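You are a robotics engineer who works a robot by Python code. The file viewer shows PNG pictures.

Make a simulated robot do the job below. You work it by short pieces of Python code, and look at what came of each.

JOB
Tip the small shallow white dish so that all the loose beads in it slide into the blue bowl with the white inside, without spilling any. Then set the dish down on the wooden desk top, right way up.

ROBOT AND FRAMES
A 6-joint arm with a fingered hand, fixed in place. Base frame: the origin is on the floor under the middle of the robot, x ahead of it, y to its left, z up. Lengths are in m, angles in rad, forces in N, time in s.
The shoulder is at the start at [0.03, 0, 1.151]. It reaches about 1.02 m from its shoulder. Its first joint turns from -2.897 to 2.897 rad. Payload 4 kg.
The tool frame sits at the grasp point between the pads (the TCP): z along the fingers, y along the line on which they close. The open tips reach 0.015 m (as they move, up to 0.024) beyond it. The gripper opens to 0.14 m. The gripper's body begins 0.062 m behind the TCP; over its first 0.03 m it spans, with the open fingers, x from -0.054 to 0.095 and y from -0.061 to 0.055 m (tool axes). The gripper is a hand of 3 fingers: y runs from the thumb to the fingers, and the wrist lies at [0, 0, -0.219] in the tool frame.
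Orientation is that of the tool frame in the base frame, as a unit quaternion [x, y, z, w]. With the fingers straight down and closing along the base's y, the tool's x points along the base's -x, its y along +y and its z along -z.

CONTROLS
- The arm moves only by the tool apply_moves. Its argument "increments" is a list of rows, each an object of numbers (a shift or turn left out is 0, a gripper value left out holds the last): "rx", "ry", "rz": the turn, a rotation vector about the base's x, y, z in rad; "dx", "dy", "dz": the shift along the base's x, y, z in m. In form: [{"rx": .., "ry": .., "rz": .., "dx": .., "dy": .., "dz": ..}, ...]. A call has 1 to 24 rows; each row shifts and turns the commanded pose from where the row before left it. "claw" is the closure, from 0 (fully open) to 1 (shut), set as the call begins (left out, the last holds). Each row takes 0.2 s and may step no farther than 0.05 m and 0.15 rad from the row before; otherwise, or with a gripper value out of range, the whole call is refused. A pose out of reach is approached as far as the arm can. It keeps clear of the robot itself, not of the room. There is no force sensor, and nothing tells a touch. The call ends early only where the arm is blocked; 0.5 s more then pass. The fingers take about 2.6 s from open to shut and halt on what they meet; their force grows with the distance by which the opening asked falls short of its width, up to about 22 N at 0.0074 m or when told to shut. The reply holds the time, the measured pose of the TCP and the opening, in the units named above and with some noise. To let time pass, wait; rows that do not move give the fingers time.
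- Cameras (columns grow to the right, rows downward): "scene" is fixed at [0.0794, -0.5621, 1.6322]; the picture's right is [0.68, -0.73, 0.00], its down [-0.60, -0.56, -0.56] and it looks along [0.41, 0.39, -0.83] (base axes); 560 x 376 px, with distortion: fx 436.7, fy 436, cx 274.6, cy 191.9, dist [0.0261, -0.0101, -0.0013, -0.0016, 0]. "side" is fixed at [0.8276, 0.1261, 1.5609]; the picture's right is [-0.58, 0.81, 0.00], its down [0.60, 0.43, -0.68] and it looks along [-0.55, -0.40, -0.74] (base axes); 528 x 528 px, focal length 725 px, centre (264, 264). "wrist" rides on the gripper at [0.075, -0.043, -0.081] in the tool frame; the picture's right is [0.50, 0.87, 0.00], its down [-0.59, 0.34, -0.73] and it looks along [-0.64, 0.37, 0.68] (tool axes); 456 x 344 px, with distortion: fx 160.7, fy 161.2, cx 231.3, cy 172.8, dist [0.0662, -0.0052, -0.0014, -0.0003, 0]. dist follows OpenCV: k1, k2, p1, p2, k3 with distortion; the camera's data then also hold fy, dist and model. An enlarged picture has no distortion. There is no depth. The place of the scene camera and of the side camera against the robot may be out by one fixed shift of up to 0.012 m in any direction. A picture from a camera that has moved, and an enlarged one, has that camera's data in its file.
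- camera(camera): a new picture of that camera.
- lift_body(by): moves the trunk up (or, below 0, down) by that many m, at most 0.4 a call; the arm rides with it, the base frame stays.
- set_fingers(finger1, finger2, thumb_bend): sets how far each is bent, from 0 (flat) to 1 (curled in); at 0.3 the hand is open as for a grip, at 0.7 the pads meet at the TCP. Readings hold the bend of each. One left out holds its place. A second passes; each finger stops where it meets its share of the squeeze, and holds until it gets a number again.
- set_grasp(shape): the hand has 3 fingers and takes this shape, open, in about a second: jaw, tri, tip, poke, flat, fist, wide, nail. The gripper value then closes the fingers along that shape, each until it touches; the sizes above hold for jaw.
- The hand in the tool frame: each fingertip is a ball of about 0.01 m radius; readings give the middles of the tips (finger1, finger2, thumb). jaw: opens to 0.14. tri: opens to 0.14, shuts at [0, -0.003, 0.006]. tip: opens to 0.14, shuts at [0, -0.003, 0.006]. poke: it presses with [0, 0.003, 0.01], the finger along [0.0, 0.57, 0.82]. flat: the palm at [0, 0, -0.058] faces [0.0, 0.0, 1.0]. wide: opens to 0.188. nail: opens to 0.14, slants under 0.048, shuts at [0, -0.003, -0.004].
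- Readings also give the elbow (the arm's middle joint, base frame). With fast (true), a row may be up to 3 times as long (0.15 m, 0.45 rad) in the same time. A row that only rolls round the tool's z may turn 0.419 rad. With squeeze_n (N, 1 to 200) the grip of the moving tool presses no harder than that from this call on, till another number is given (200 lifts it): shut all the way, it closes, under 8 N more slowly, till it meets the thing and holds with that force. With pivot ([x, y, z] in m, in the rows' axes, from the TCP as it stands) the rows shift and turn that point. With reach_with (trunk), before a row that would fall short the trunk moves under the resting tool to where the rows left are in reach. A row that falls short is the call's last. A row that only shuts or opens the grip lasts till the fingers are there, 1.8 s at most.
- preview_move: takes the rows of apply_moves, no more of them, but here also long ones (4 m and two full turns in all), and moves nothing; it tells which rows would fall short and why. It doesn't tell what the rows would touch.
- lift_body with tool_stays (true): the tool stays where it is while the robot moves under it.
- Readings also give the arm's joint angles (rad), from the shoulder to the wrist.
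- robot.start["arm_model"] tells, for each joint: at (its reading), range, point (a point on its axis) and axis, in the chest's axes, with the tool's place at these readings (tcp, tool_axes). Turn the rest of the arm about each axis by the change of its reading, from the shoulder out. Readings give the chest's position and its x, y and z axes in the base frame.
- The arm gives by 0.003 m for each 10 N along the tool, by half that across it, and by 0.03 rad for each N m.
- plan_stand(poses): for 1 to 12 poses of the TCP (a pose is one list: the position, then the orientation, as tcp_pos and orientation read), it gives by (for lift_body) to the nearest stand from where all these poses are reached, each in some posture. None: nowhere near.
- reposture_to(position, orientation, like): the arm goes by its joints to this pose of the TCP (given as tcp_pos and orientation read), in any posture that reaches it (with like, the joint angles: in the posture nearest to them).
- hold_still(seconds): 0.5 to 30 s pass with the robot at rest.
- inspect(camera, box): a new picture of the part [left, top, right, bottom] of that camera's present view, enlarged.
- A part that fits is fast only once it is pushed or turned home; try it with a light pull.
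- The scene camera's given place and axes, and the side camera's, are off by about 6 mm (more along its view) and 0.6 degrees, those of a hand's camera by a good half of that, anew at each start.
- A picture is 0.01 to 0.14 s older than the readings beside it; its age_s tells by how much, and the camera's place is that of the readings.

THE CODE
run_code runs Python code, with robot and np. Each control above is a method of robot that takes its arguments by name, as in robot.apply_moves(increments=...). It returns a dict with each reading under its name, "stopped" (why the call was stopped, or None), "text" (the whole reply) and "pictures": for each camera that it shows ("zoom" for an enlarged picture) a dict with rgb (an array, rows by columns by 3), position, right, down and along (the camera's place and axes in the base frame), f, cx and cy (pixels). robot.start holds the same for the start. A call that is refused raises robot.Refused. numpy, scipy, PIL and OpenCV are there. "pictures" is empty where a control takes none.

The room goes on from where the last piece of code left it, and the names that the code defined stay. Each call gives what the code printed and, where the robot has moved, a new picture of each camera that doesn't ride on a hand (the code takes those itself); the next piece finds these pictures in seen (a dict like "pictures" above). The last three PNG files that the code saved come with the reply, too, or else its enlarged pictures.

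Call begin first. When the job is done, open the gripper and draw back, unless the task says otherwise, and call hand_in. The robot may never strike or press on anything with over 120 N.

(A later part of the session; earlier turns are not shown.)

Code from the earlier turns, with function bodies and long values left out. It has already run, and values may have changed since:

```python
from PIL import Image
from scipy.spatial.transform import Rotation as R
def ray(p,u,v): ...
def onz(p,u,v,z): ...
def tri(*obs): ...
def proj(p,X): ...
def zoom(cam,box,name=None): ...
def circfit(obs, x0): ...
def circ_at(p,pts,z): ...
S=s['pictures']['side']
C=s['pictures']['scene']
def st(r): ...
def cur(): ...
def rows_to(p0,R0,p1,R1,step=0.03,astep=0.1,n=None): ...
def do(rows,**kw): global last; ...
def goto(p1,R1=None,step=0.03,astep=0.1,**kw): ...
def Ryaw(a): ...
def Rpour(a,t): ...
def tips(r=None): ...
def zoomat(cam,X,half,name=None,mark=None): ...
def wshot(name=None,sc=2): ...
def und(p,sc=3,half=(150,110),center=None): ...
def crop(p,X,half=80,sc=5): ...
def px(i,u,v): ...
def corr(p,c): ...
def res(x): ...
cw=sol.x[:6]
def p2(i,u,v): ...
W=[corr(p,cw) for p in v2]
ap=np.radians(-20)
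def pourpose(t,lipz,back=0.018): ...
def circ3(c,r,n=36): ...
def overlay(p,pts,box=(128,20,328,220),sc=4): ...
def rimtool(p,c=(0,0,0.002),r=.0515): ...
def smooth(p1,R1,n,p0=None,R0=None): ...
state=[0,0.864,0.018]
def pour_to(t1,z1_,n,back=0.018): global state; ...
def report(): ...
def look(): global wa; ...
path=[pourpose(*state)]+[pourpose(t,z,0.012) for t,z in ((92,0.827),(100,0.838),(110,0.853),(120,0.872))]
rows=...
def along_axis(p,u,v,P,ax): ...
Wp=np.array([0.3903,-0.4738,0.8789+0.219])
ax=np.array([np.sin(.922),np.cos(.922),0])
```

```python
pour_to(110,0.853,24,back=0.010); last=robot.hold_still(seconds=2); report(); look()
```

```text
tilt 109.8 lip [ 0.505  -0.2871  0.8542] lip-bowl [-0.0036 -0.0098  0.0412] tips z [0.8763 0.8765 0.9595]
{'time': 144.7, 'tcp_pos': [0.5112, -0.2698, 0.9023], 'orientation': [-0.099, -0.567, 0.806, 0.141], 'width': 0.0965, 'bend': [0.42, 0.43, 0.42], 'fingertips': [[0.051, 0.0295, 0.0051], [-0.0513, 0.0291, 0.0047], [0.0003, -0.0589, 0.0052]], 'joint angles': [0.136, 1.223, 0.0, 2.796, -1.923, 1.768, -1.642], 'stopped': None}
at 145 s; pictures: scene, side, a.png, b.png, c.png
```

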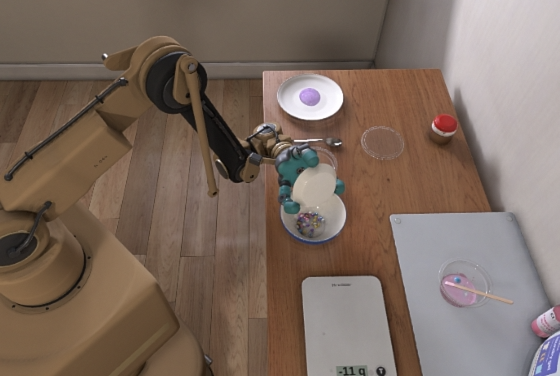

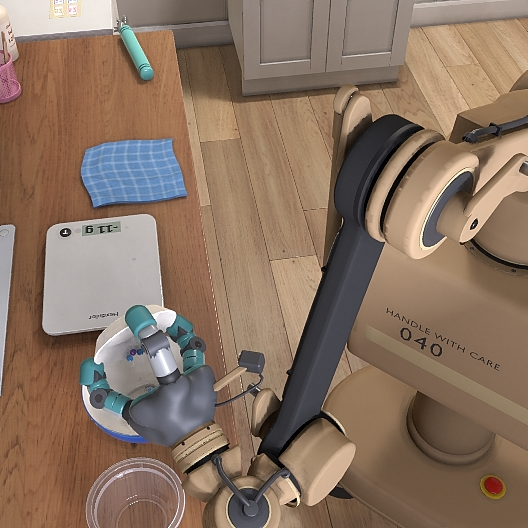

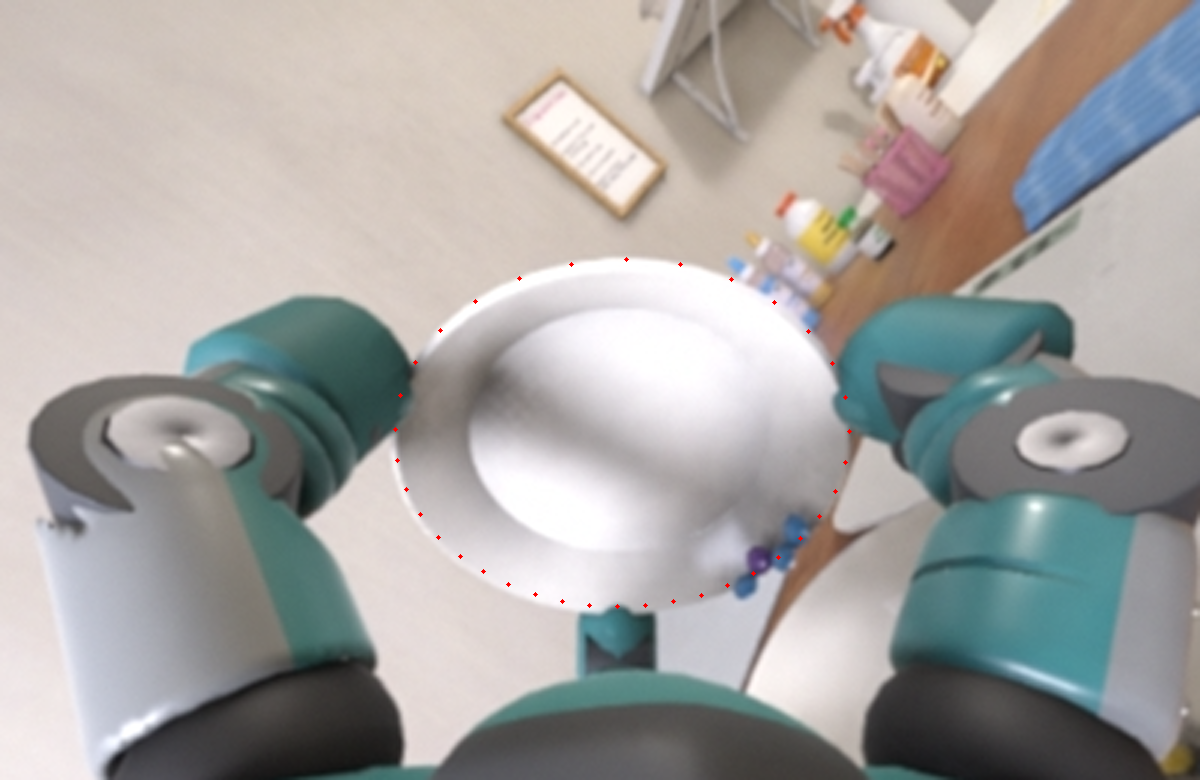

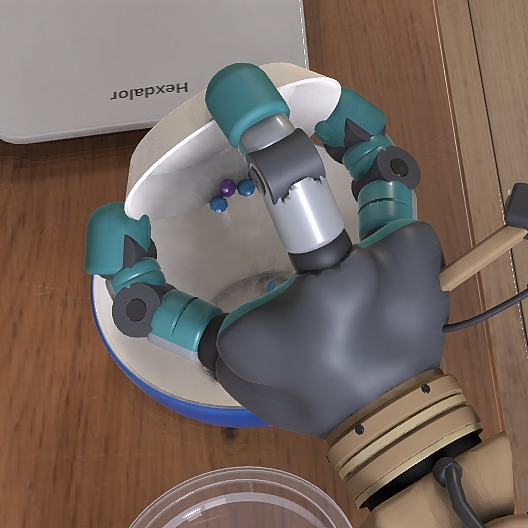

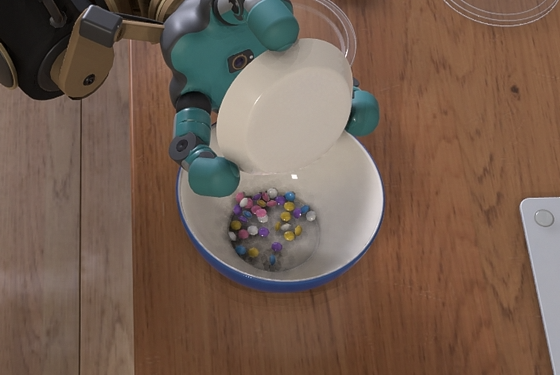

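```python
pour_to(118,0.870,20,back=0.010); last=robot.hold_still(seconds=2); report(); look()
```

```text
tilt 117.9 lip [ 0.5048 -0.2863  0.8721] lip-bowl [-0.0038 -0.009   0.0591] tips z [0.8933 0.8937 0.9716]
{'time': 151.2, 'tcp_pos': [0.5131, -0.2628, 0.9171], 'orientation': [-0.089, -0.508, 0.844, 0.146], 'width': 0.0965, 'bend': [0.42, 0.43, 0.42], 'fingertips': [[0.051, 0.0295, 0.0051], [-0.0513, 0.0291, 0.0047], [0.0003, -0.0589, 0.0052]], 'joint angles': [0.147, 1.257, 0.0, 2.813, -2.065, 1.745, -1.663], 'stopped': None}
at 151 s; pictures: scene, side, a.png, b.png, c.png
```

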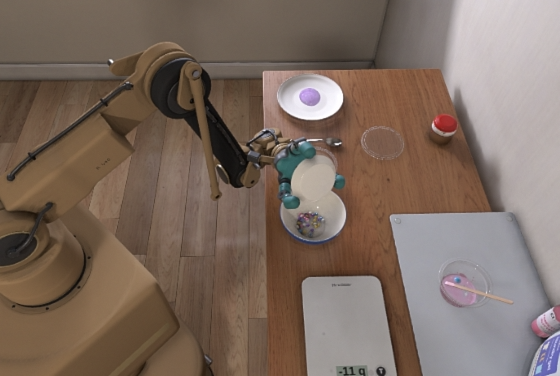

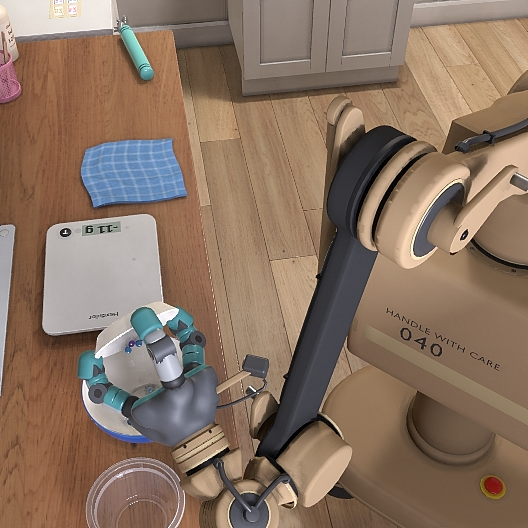

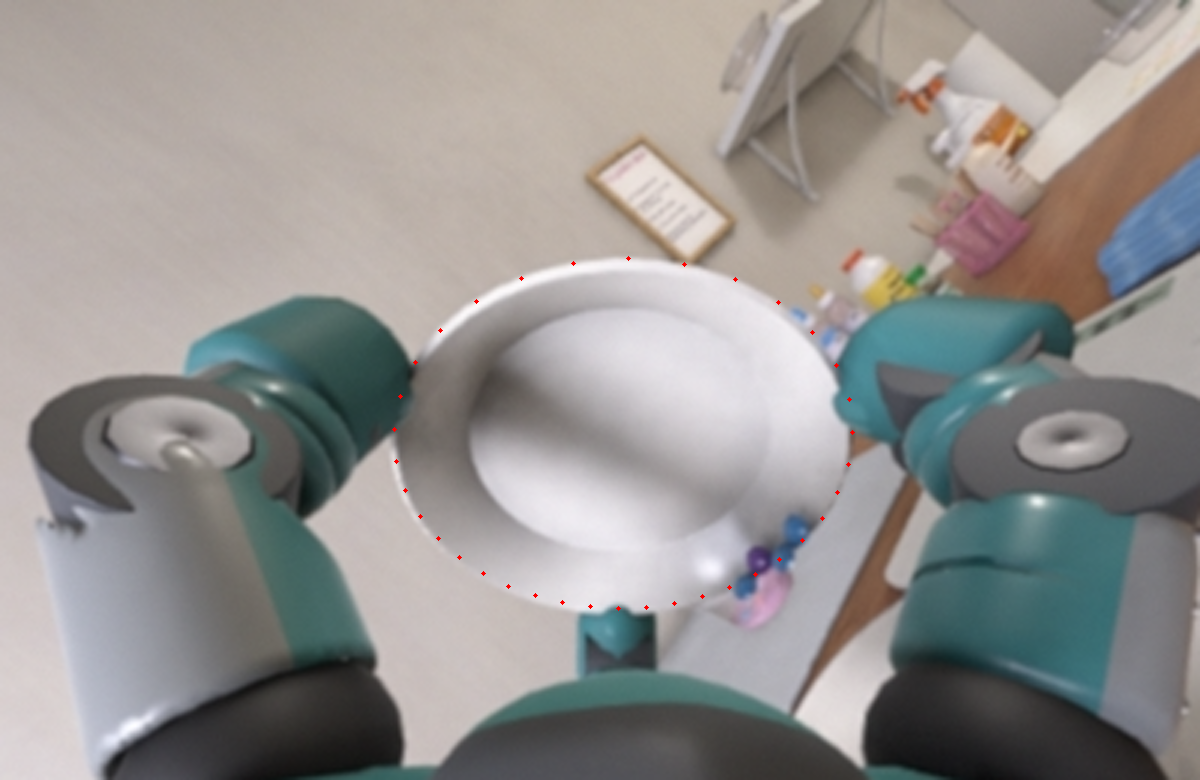

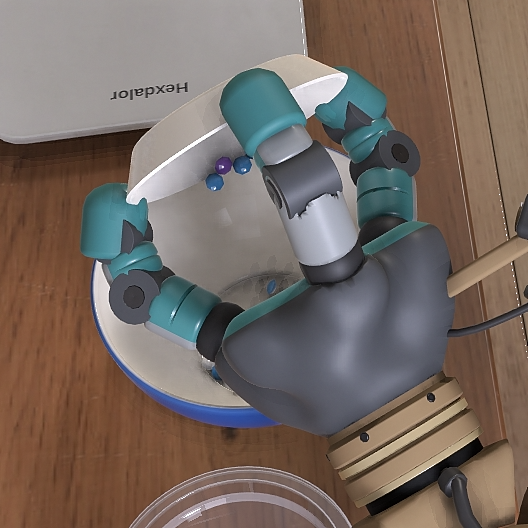

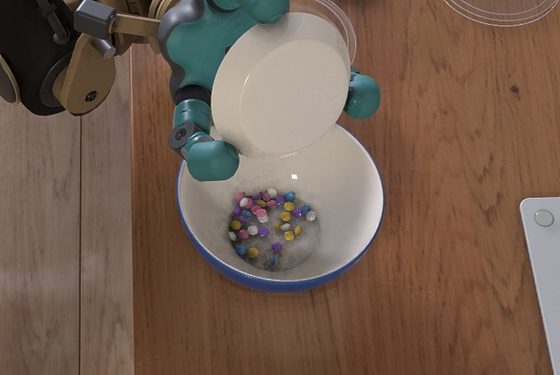

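```python
do([{'dz':0.008},{'dz':-0.008}]*4+[{}]); last=robot.hold_still(seconds=1.5); report(); look()
```

```text
tilt 117.9 lip [ 0.5048 -0.2862  0.8718] lip-bowl [-0.0038 -0.0089  0.0588] tips z [0.893  0.8934 0.9713]
{'time': 155.0, 'tcp_pos': [0.5131, -0.2627, 0.9168], 'orientation': [-0.089, -0.508, 0.844, 0.146], 'width': 0.0965, 'bend': [0.42, 0.43, 0.42], 'fingertips': [[0.051, 0.0295, 0.0051], [-0.0502, 0.029, 0.0045], [0.0003, -0.0589, 0.0052]], 'joint angles': [0.147, 1.258, 0.0, 2.813, -2.065, 1.747, -1.663], 'stopped': None}
at 155 s; pictures: scene, side, a.png, b.png, c.png
```

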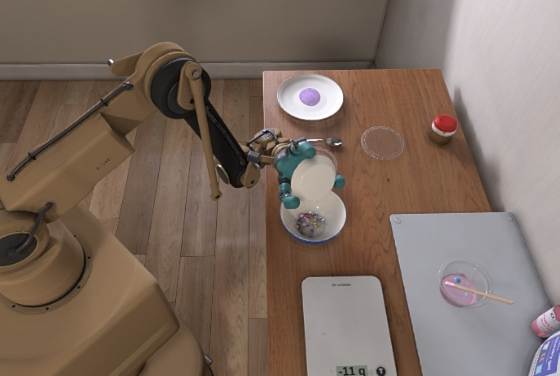

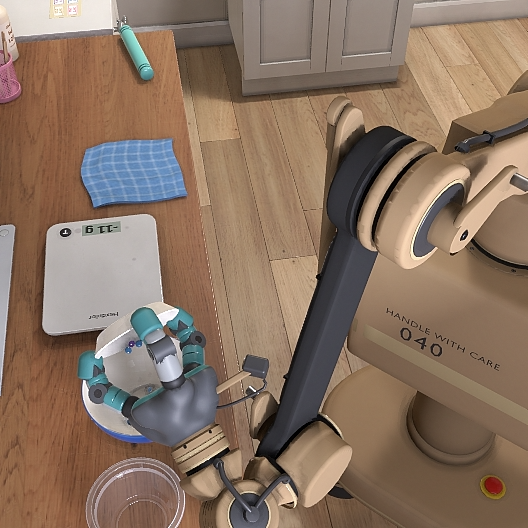

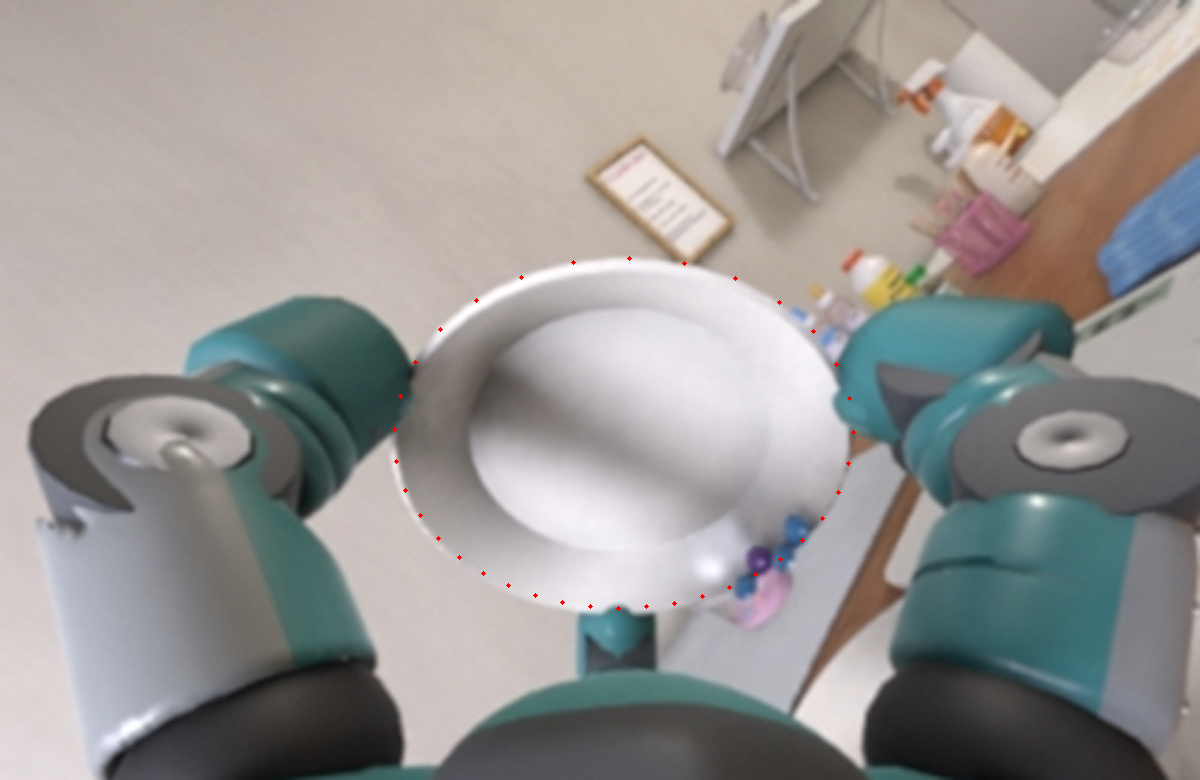

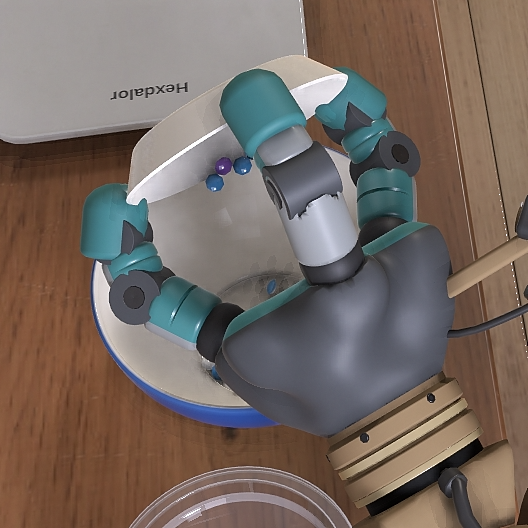

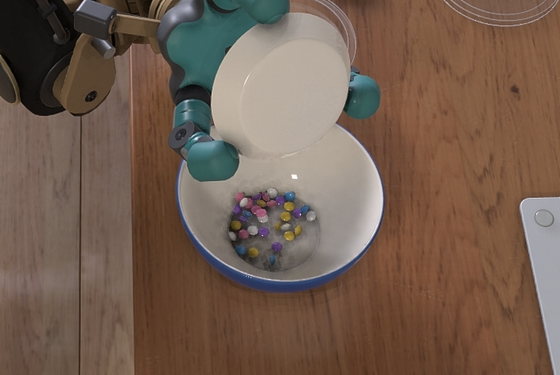

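```python
Pp,Rp=pourpose(*state)
def rollpose(psi,dz=0.0):
    ps=np.radians(psi)
    return Pp+Rp.apply([0.0515*np.sin(ps)*0.6,0,0])+np.array([0,0,dz]),Rp*R.from_rotvec([0,0,ps])
A=(Pp,Rp);B=rollpose(-22,0.002)
do(smooth(B[0],B[1],18,A[0],A[1])); last=robot.hold_still(seconds=2); report(); look()
```

```text
tilt 117.9 lip [ 0.4989 -0.2814  0.8754] lip-bowl [-0.0097 -0.0041  0.0624] tips z [0.912  0.8791 0.9681]
{'time': 161.1, 'tcp_pos': [0.5247, -0.266, 0.9172], 'orientation': [0.008, -0.516, 0.801, 0.304], 'width': 0.0965, 'bend': [0.42, 0.43, 0.42], 'fingertips': [[0.051, 0.0295, 0.0051], [-0.0502, 0.029, 0.0045], [0.0003, -0.0589, 0.0052]], 'joint angles': [0.15, 1.264, 0.0, 2.779, -2.065, 1.747, -2.04], 'stopped': None}
at 161 s; pictures: scene, side, a.png, b.png, c.png
```

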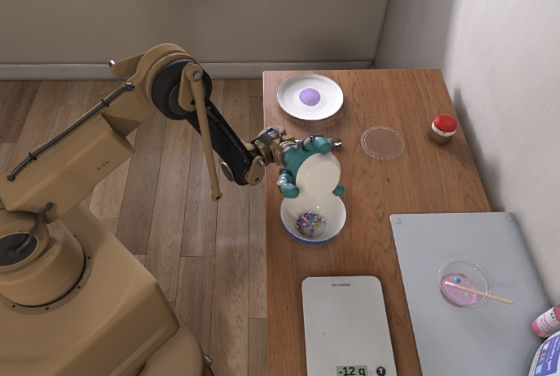

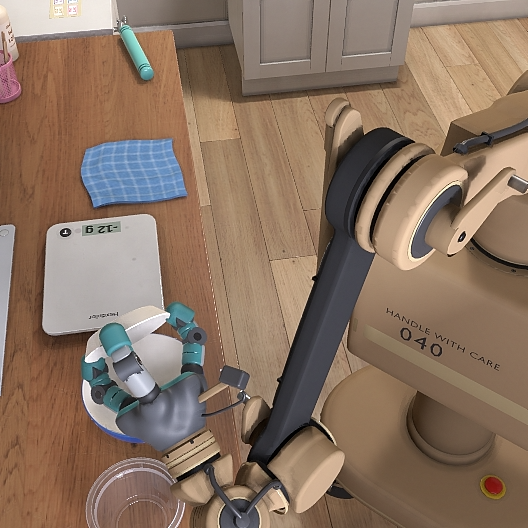

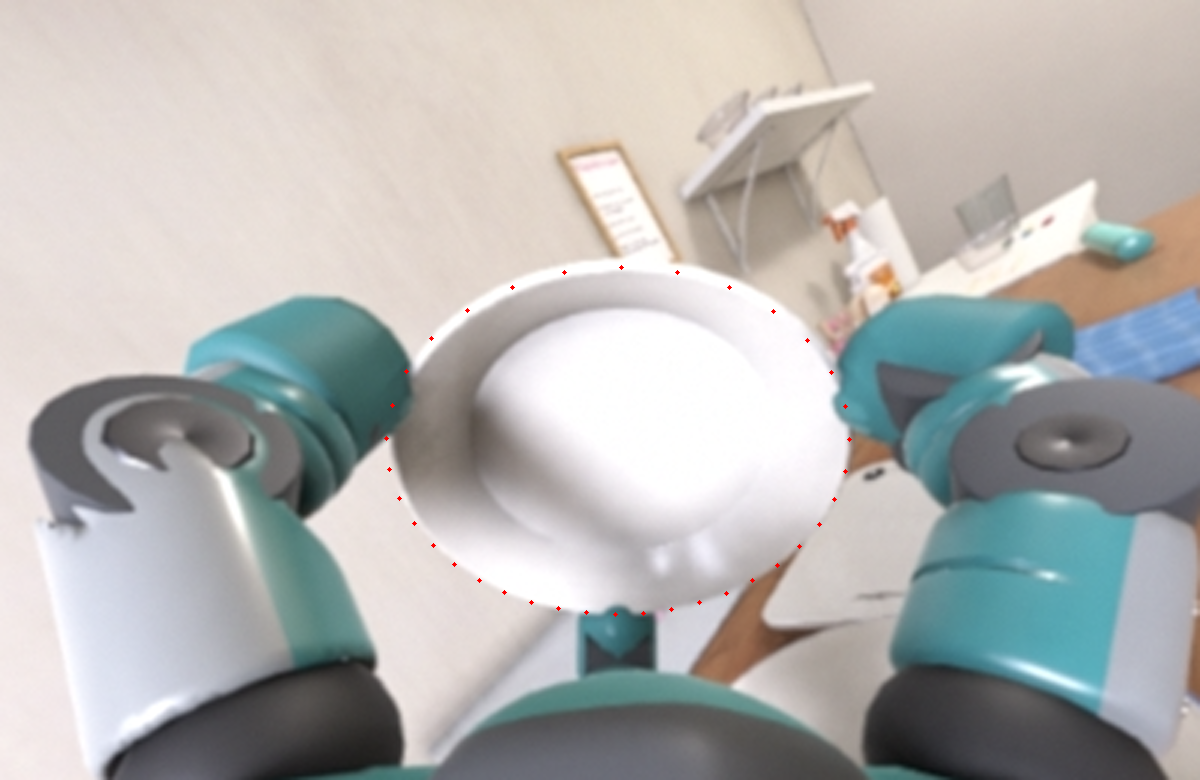

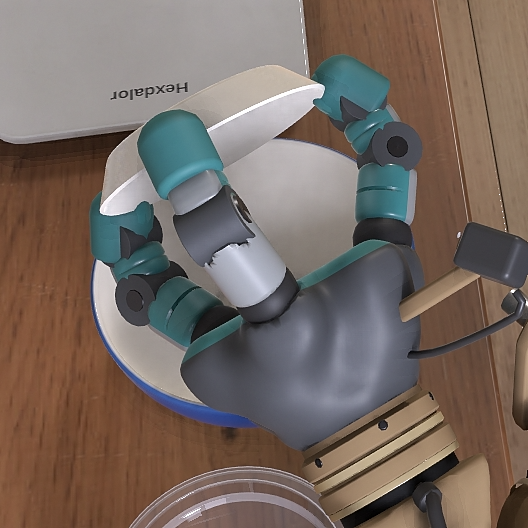

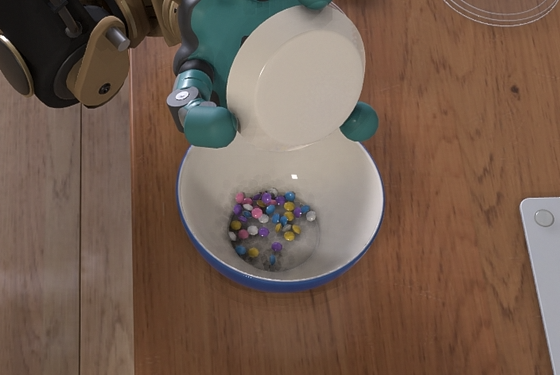

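```python
A=B;B=rollpose(0,0.02)
do(smooth(B[0],B[1],12,A[0],A[1])); state=[118,0.890,0.010]
pour_to(60,0.885,20,back=0.010); pour_to(0,0.89,20,back=0.010); report()
do(smooth([0.70,-0.34,0.88],Ryaw(ap),18)); last=robot.hold_still(seconds=0.5); st(last)
wa=wshot(); Image.fromarray(overlay(wa,rimtool(wa),box=(28,0,428,260),sc=3)).save('a.png')
zoom('side',[112,375,182,445],'b.png'); zoom('scene',[280,203,340,243],'c.png');
```

```text
tilt 0.4 lip [ 0.5044 -0.2867  0.8936] lip-bowl [-0.0042 -0.0094  0.0806] tips z [0.8891 0.8903 0.889 ]
{'time': 173.0, 'tcp_pos': [0.4865, -0.335, 0.8944], 'orientation': [0.176, 0.984, 0.001, 0.003], 'width': 0.0964, 'bend': [0.42, 0.43, 0.42], 'fingertips': [[0.051, 0.0295, 0.0051], [-0.0502, 0.029, 0.0045], [0.0003, -0.0589, 0.0052]], 'joint angles': [0.635, 0.592, 0.0, 2.246, 0.005, 1.567, -1.85], 'stopped': None}
{'time': 177.6, 'tcp_pos': [0.7005, -0.3395, 0.8788], 'orientation': [0.172, 0.985, 0.003, -0.001], 'width': 0.0964, 'bend': [0.42, 0.43, 0.42], 'fingertips': [[0.051, 0.0295, 0.0051], [-0.0502, 0.029, 0.0045], [0.0003, -0.0589, 0.0052]], 'joint angles': [0.469, 1.11, 0.0, 1.824, 0.002, 1.573, -1.695], 'stopped': None}
at 178 s; pictures: scene, side, a.png, b.png, c.png
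```

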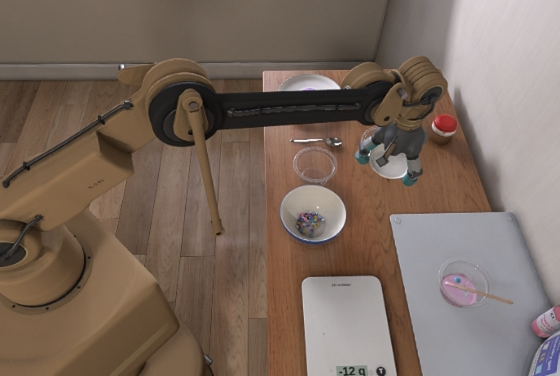

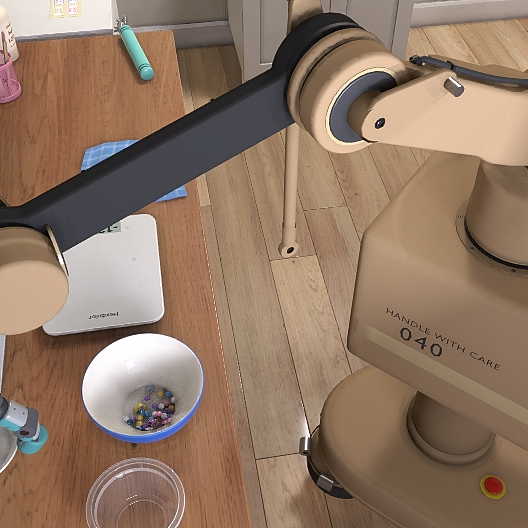

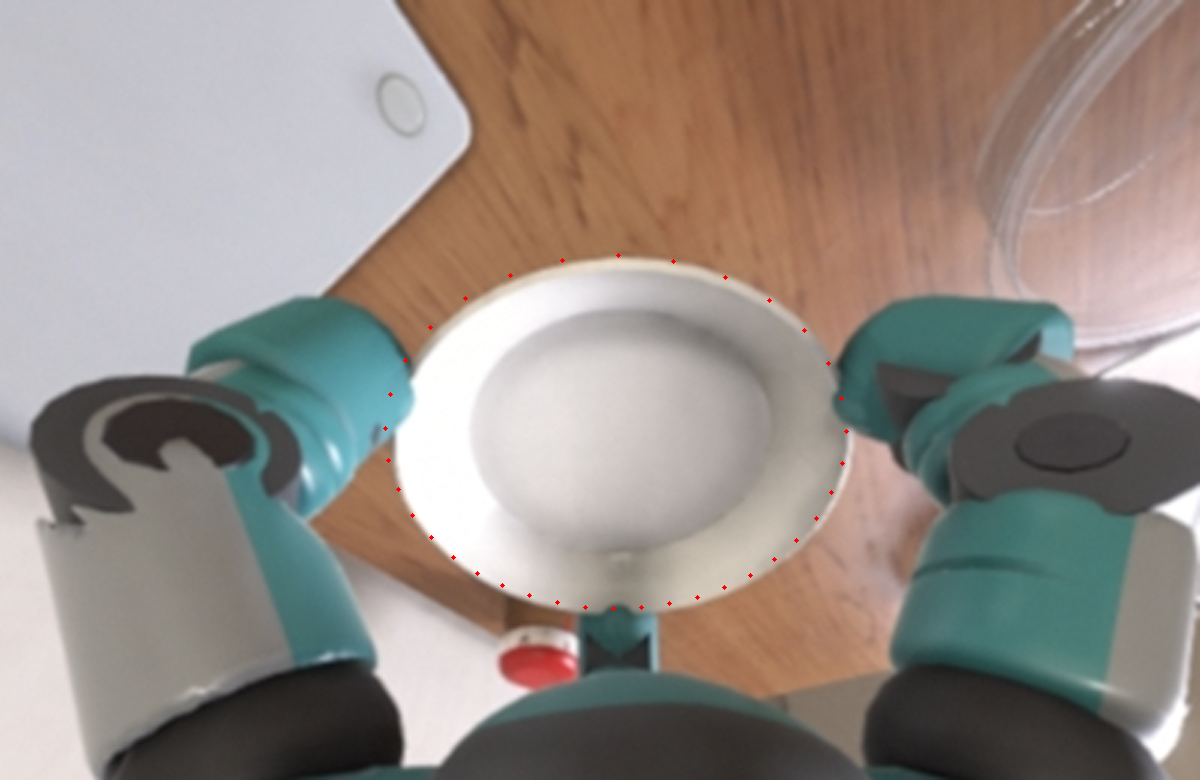

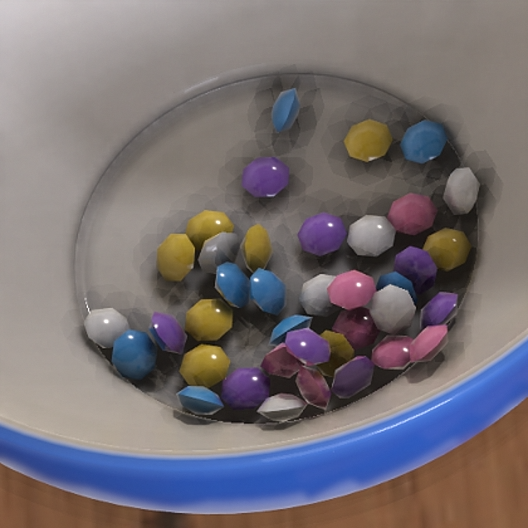

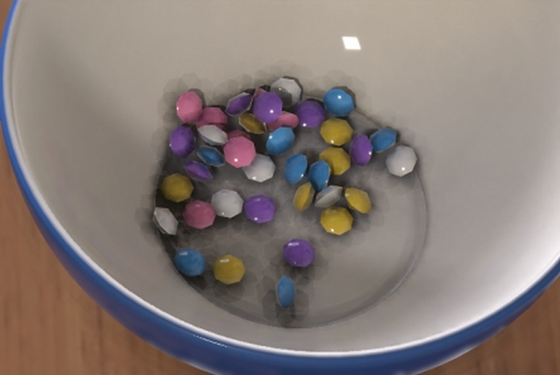

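```python
aS=np.radians(-75); SPOT=np.array([0.720,-0.324])
do(smooth([*SPOT,0.85],Ryaw(aS),16)); last=robot.hold_still(seconds=0.5); u1=wshot()
do(smooth([*SPOT,0.772],Ryaw(aS),14)); last=robot.hold_still(seconds=0.7); st(last); print(last['elbow'],tips().round(4))
u2=wshot()
Image.fromarray(np.vstack([overlay(u,rimtool(u),box=(28,0,428,220),sc=3) for u in (u1,u2)])).save('a.png')
zoomat('scene',np.r_[SPOT,0.76],50,'b.png');
```

```text
{'time': 185.8, 'tcp_pos': [0.7198, -0.3239, 0.7716], 'orientation': [0.607, 0.795, -0.001, 0.001], 'width': 0.0963, 'bend': [0.42, 0.43, 0.42], 'fingertips': [[0.051, 0.0295, 0.0051], [-0.0502, 0.029, 0.0045], [0.0003, -0.0589, 0.0052]], 'joint angles': [0.438, 1.3, 0.0, 1.958, -0.002, 1.569, -0.703], 'stopped': None}
[0.3461, -0.1469, 1.1182] [[ 0.7348 -0.2669  0.7663]
 [ 0.761  -0.3647  0.7672]
 [ 0.6629 -0.3391  0.7664]]
at 186 s; pictures: scene, side, a.png, b.png
```

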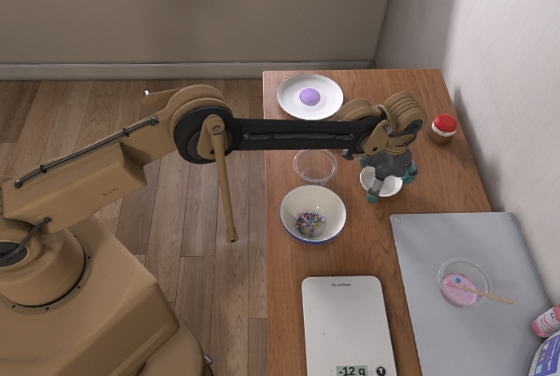

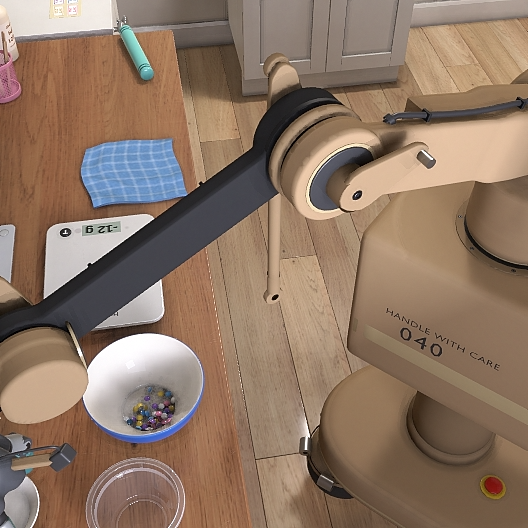

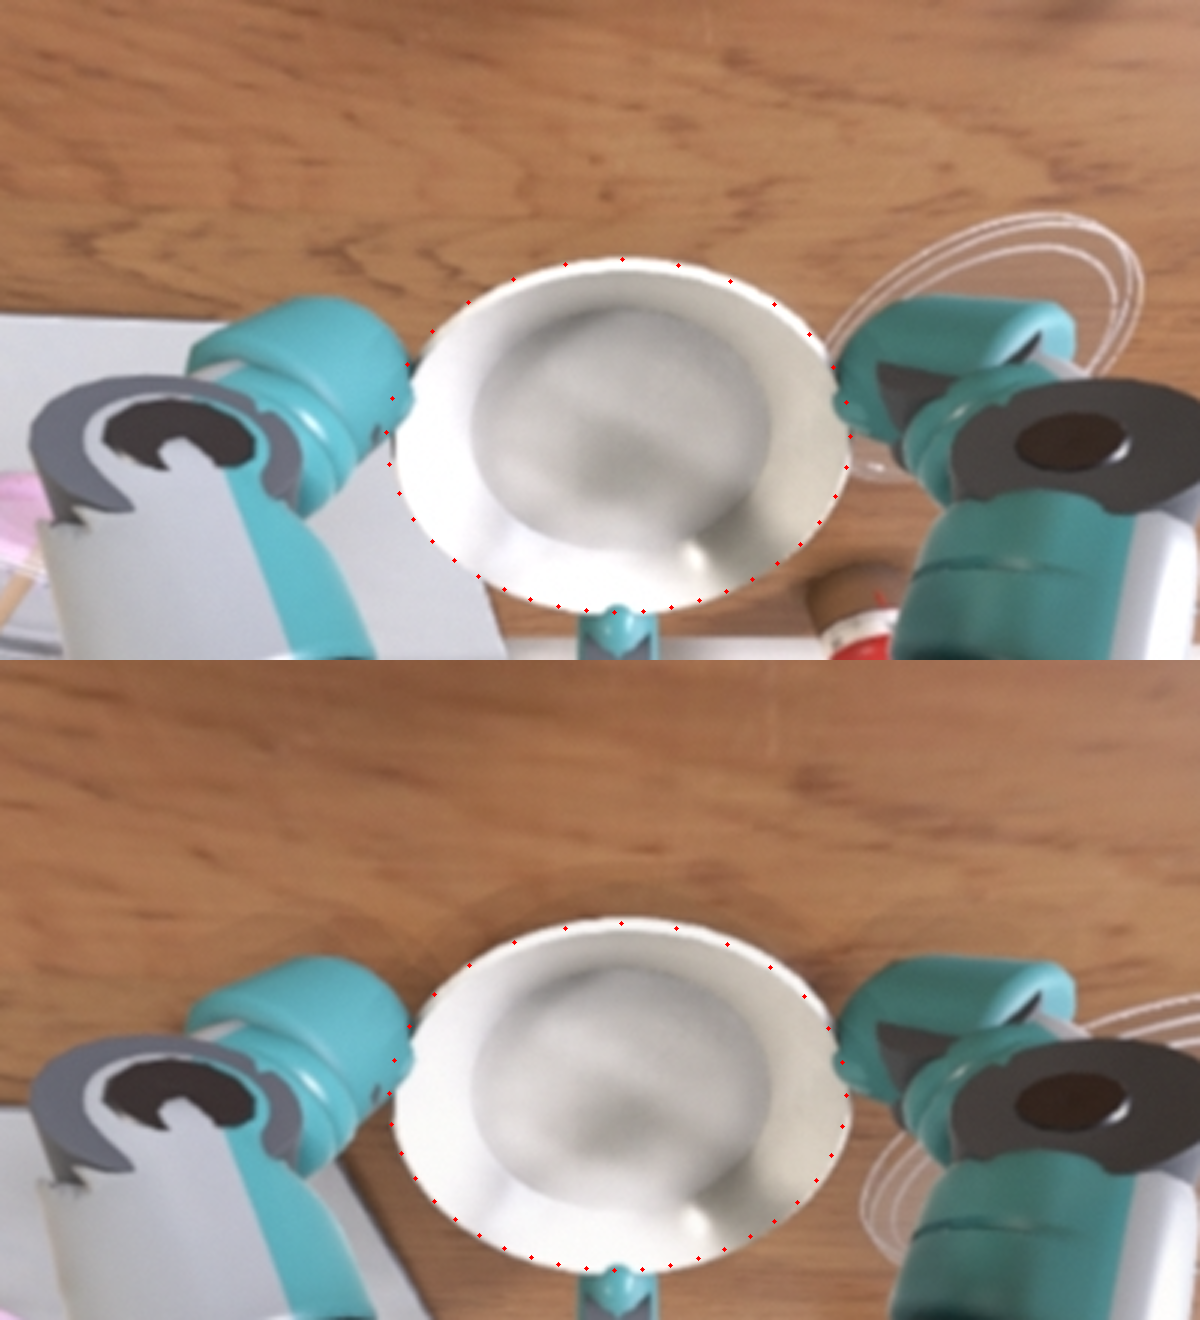

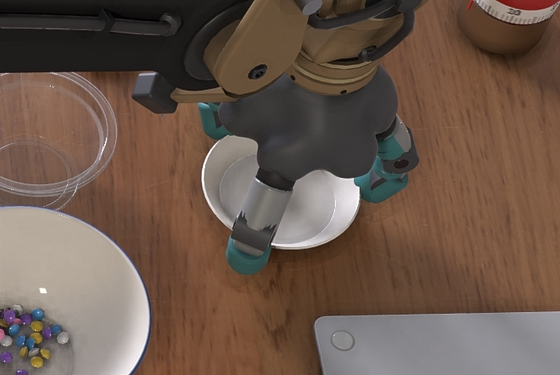

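```python
from scipy.ndimage import map_coordinates, gaussian_filter
def sweep(pa,pb,box):
    pa_,pb_=corr(pa,cw),corr(pb,cw)
    uu,vv=np.meshgrid(np.arange(box[0],box[2],2),np.arange(box[1],box[3],2))
    rays=[ray(pb_,u,v) for u,v in zip(uu.ravel(),vv.ravel())]; o=rays[0][0]; D=np.array([r[1] for r in rays])
    def hp(p,s1,s2): g=p['rgb'].astype(float).mean(2); return gaussian_filter(g,s1)-gaussian_filter(g,s2)
    ga,gb=hp(pa,.7,4),hp(pb,1,6); b_=gb[vv.ravel(),uu.ravel()]; out=[]
    for z in np.arange(0.730,0.753,0.001):
        q=proj(pa_,o+D*((z-o[2])/D[:,2:3])); out.append((np.corrcoef(map_coordinates(ga,[q[:,1],q[:,0]],order=1),b_)[0,1].round(3),round(z,3)))
    return sorted(out)[-3:]
print(sweep(u1,u2,(60,5,400,70)))
def rimtop(p):
    g=p['rgb'][70:105,225:245,2].astype(float).mean(1); d=np.diff(g); i=int(np.argmax(d)); w_=d[i-2:i+3].clip(0)
    return round(70+i+.5+float((w_*np.arange(-2,3)).sum()/w_.sum()),2)
print('ref',rimtop(u2))
ref=rimtop(u2)
for dz in (-0.004,-0.002,-0.002,-0.0015,-0.0015,-0.001):
    do([{'dz':dz/2}]*2); last=robot.hold_still(seconds=0.5); u=wshot(); print(last['tcp_pos'],last['width'],last['fingertips'],rimtop(u))
    if abs(rimtop(u)-ref)>0.35: break
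Image.fromarray(overlay(u,rimtool(u),box=(28,0,428,220),sc=3)).save('a.png')
zoomat('scene',np.r_[SPOT,0.76],40,'b.png');
```

```text
[(np.float64(0.911), np.float64(0.74)), (np.float64(0.916), np.float64(0.742)), (np.float64(0.918), np.float64(0.741))]
ref 85.63
[0.7197, -0.3234, 0.7682] 0.0963 [[0.051, 0.0295, 0.0051], [-0.0502, 0.029, 0.0045], [0.0003, -0.0589, 0.0052]] 85.66
[0.7212, -0.324, 0.7642] 0.0963 [[0.051, 0.0295, 0.0051], [-0.0502, 0.029, 0.0045], [0.0003, -0.0589, 0.0052]] 85.58
[0.7208, -0.3247, 0.7629] 0.0963 [[0.051, 0.0295, 0.0051], [-0.0502, 0.029, 0.0045], [-0.0009, -0.0583, 0.0066]] 85.66
[0.7203, -0.3257, 0.7623] 0.0962 [[0.051, 0.0295, 0.0051], [-0.0502, 0.029, 0.0045], [0.0005, -0.0584, 0.0055]] 85.72
[0.72, -0.3248, 0.7602] 0.0957 [[0.051, 0.0295, 0.0051], [-0.0502, 0.029, 0.0045], [0.0005, -0.0584, 0.0055]] 87.31
at 193 s; pictures: scene, side, a.png, b.png
```

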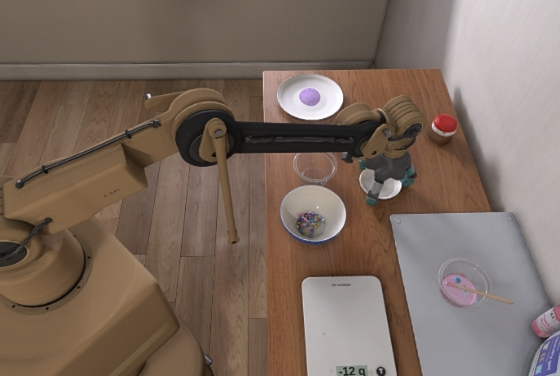

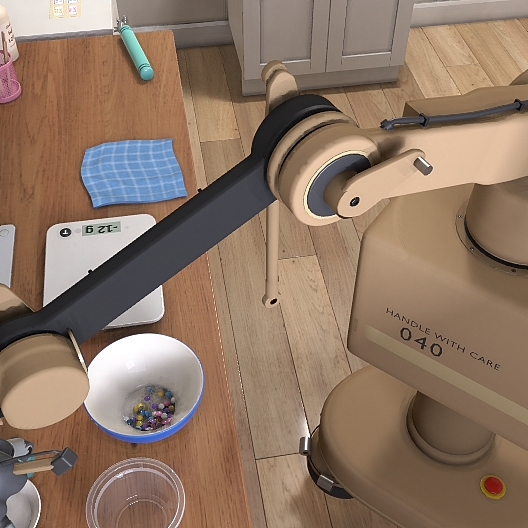

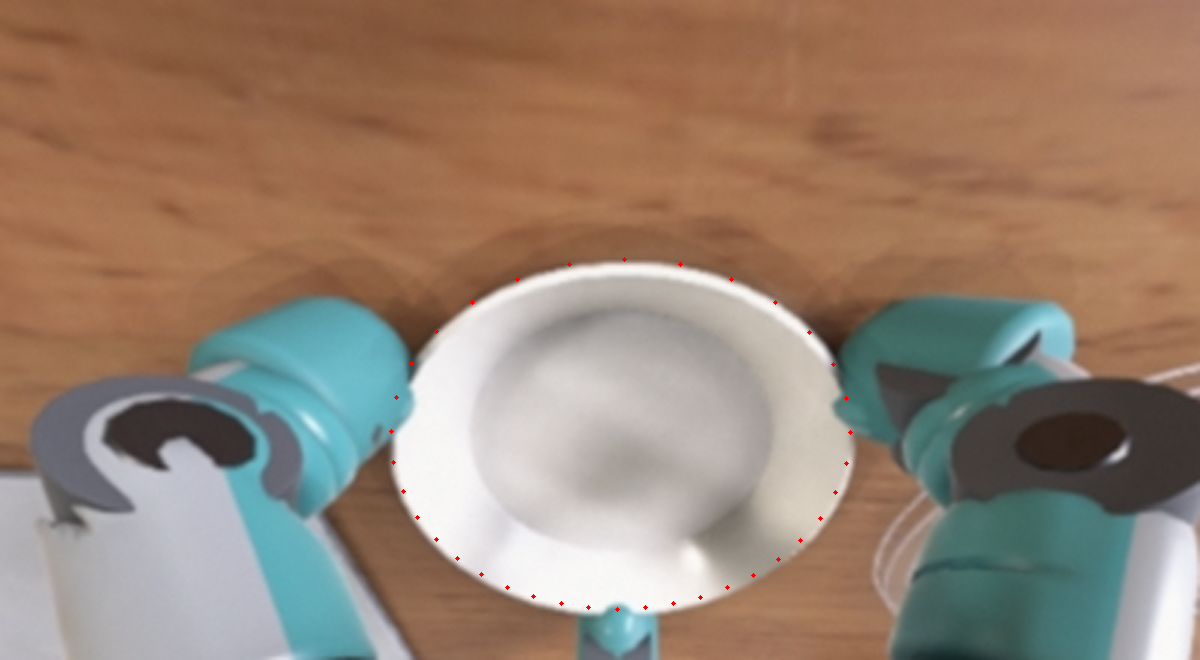

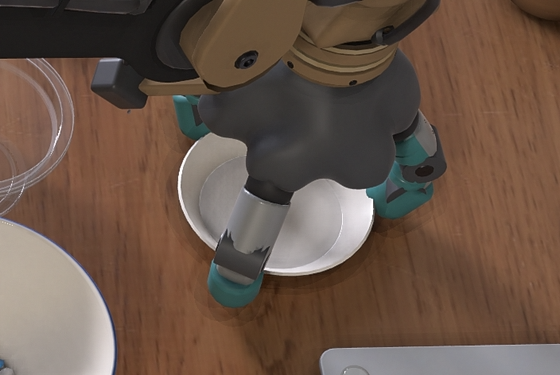

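```python
last=robot.apply_moves(increments=[{}]*4,claw=0.12); st(last)
last=robot.hold_still(seconds=0.7); print(last['width'])
assert last['width']>0.115
do([{'dz':0.004},{'dz':0.006},{'dz':0.01},{'dz':0.015},{'dz':0.02},{'dz':0.02},{'dz':0.02},{'dz':0.015}]); last=robot.hold_still(seconds=0.5); st(last)
u=wshot(); Image.fromarray(overlay(u,circ3([*SPOT,0.7605],.0515),box=(28,0,428,220),sc=3)).save('a.png')
goto([0.62,-0.25,1.0],Ryaw(np.radians(-50)),claw=0.0)
goto([0.46,0.05,1.11],Ryaw(0),step=0.04); last=robot.hold_still(seconds=2); st(last)
zoom('scene',[255,120,455,255],'b.png'); zoom('side',[0,264,264,528],'c.png');
```

```text
{'time': 194.8, 'tcp_pos': [0.7201, -0.3247, 0.7598], 'orientation': [0.607, 0.795, -0.001, 0.001], 'width': 0.1222, 'bend': [0.35, 0.35, 0.35], 'fingertips': [[0.0623, 0.0371, 0.0056], [-0.0613, 0.0353, 0.0053], [-0.0007, -0.0718, 0.0065]], 'joint angles': [0.438, 1.321, 0.0, 1.97, -0.002, 1.569, -0.705], 'stopped': None}
0.1222
{'time': 198.2, 'tcp_pos': [0.7204, -0.323, 0.8704], 'orientation': [0.607, 0.795, -0.001, 0.001], 'width': 0.1222, 'bend': [0.35, 0.35, 0.35], 'fingertips': [[0.0623, 0.0371, 0.0056], [-0.0613, 0.0353, 0.0053], [-0.0007, -0.0718, 0.0065]], 'joint angles': [0.438, 1.161, 0.0, 1.799, -0.002, 1.569, -0.703], 'stopped': None}
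{'time': 204.7, 'tcp_pos': [0.459, 0.0512, 1.1088], 'orientation': [0.001, 1.0, 0.001, 0.0], 'width': 0.1393, 'bend': [0.3, 0.31, 0.3], 'fingertips': [[0.0691, 0.0403, 0.006], [-0.069, 0.0397, 0.0047], [-0.0001, -0.081, 0.0059]], 'joint angles': [-0.115, 0.0, 0.0, 1.738, 0.002, 1.571, -1.452], 'stopped': None}
at 205 s; pictures: scene, side, a.png, b.png, c.png
```

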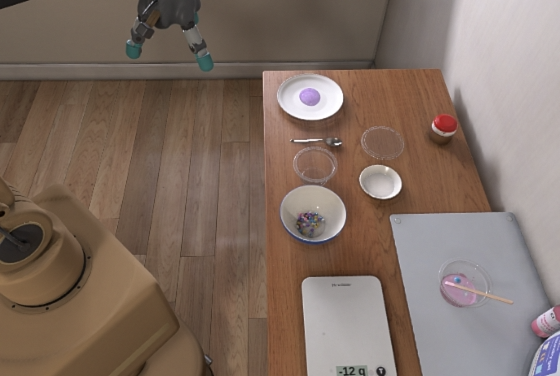

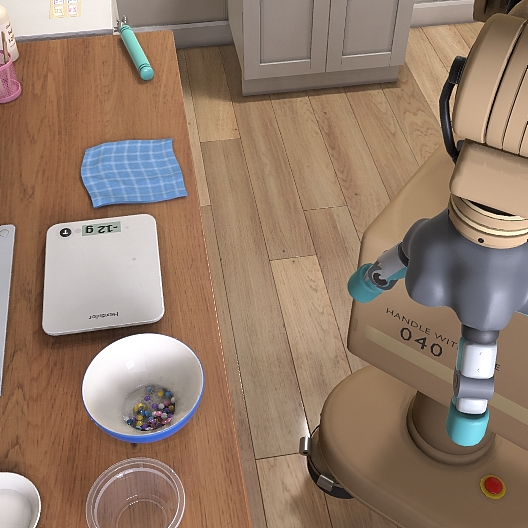

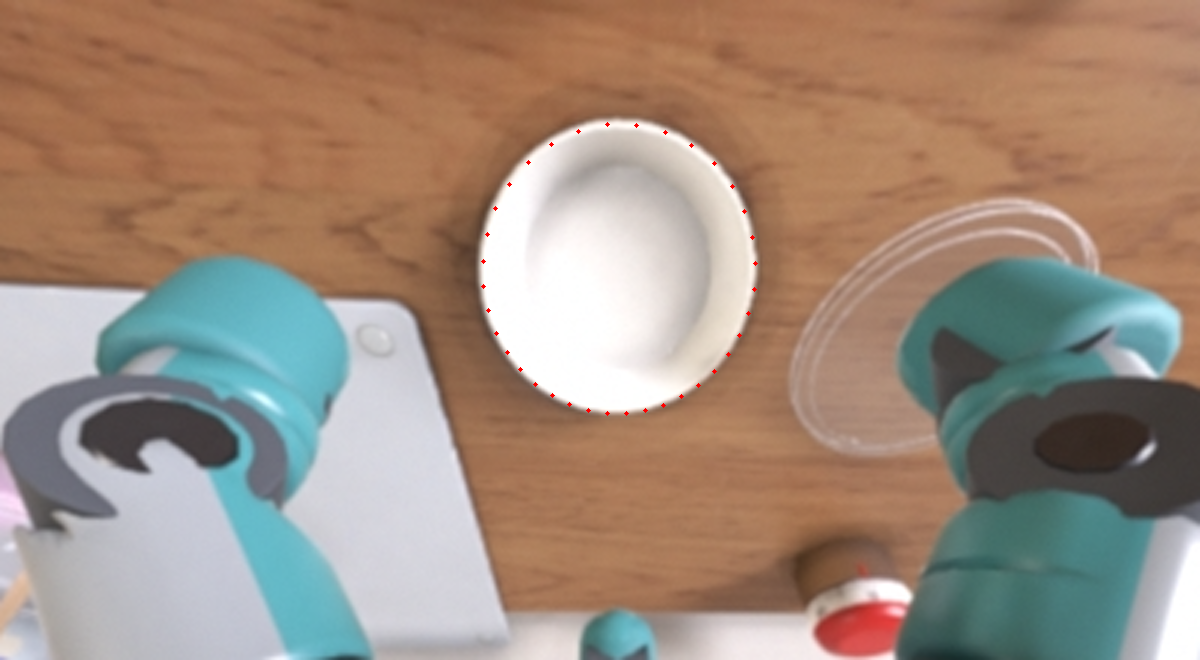

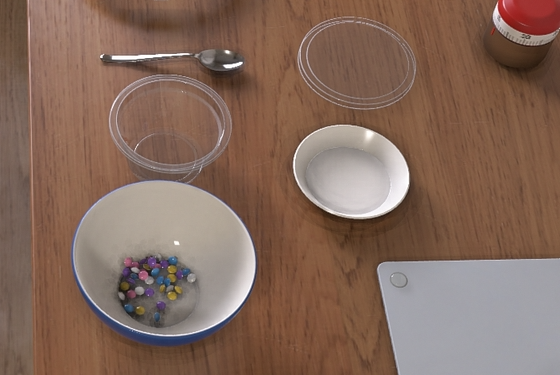

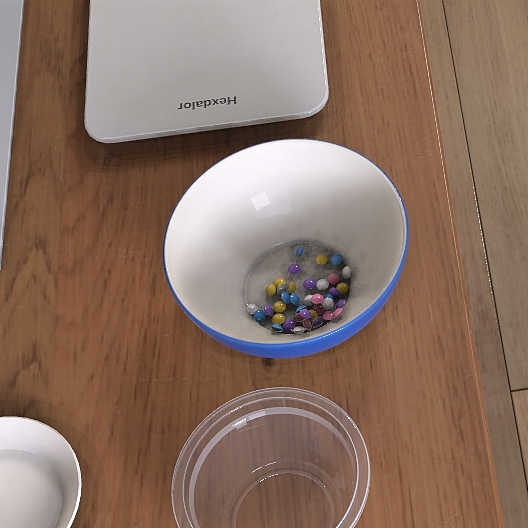

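Request:
hand_in()

```text
Handed in.
```

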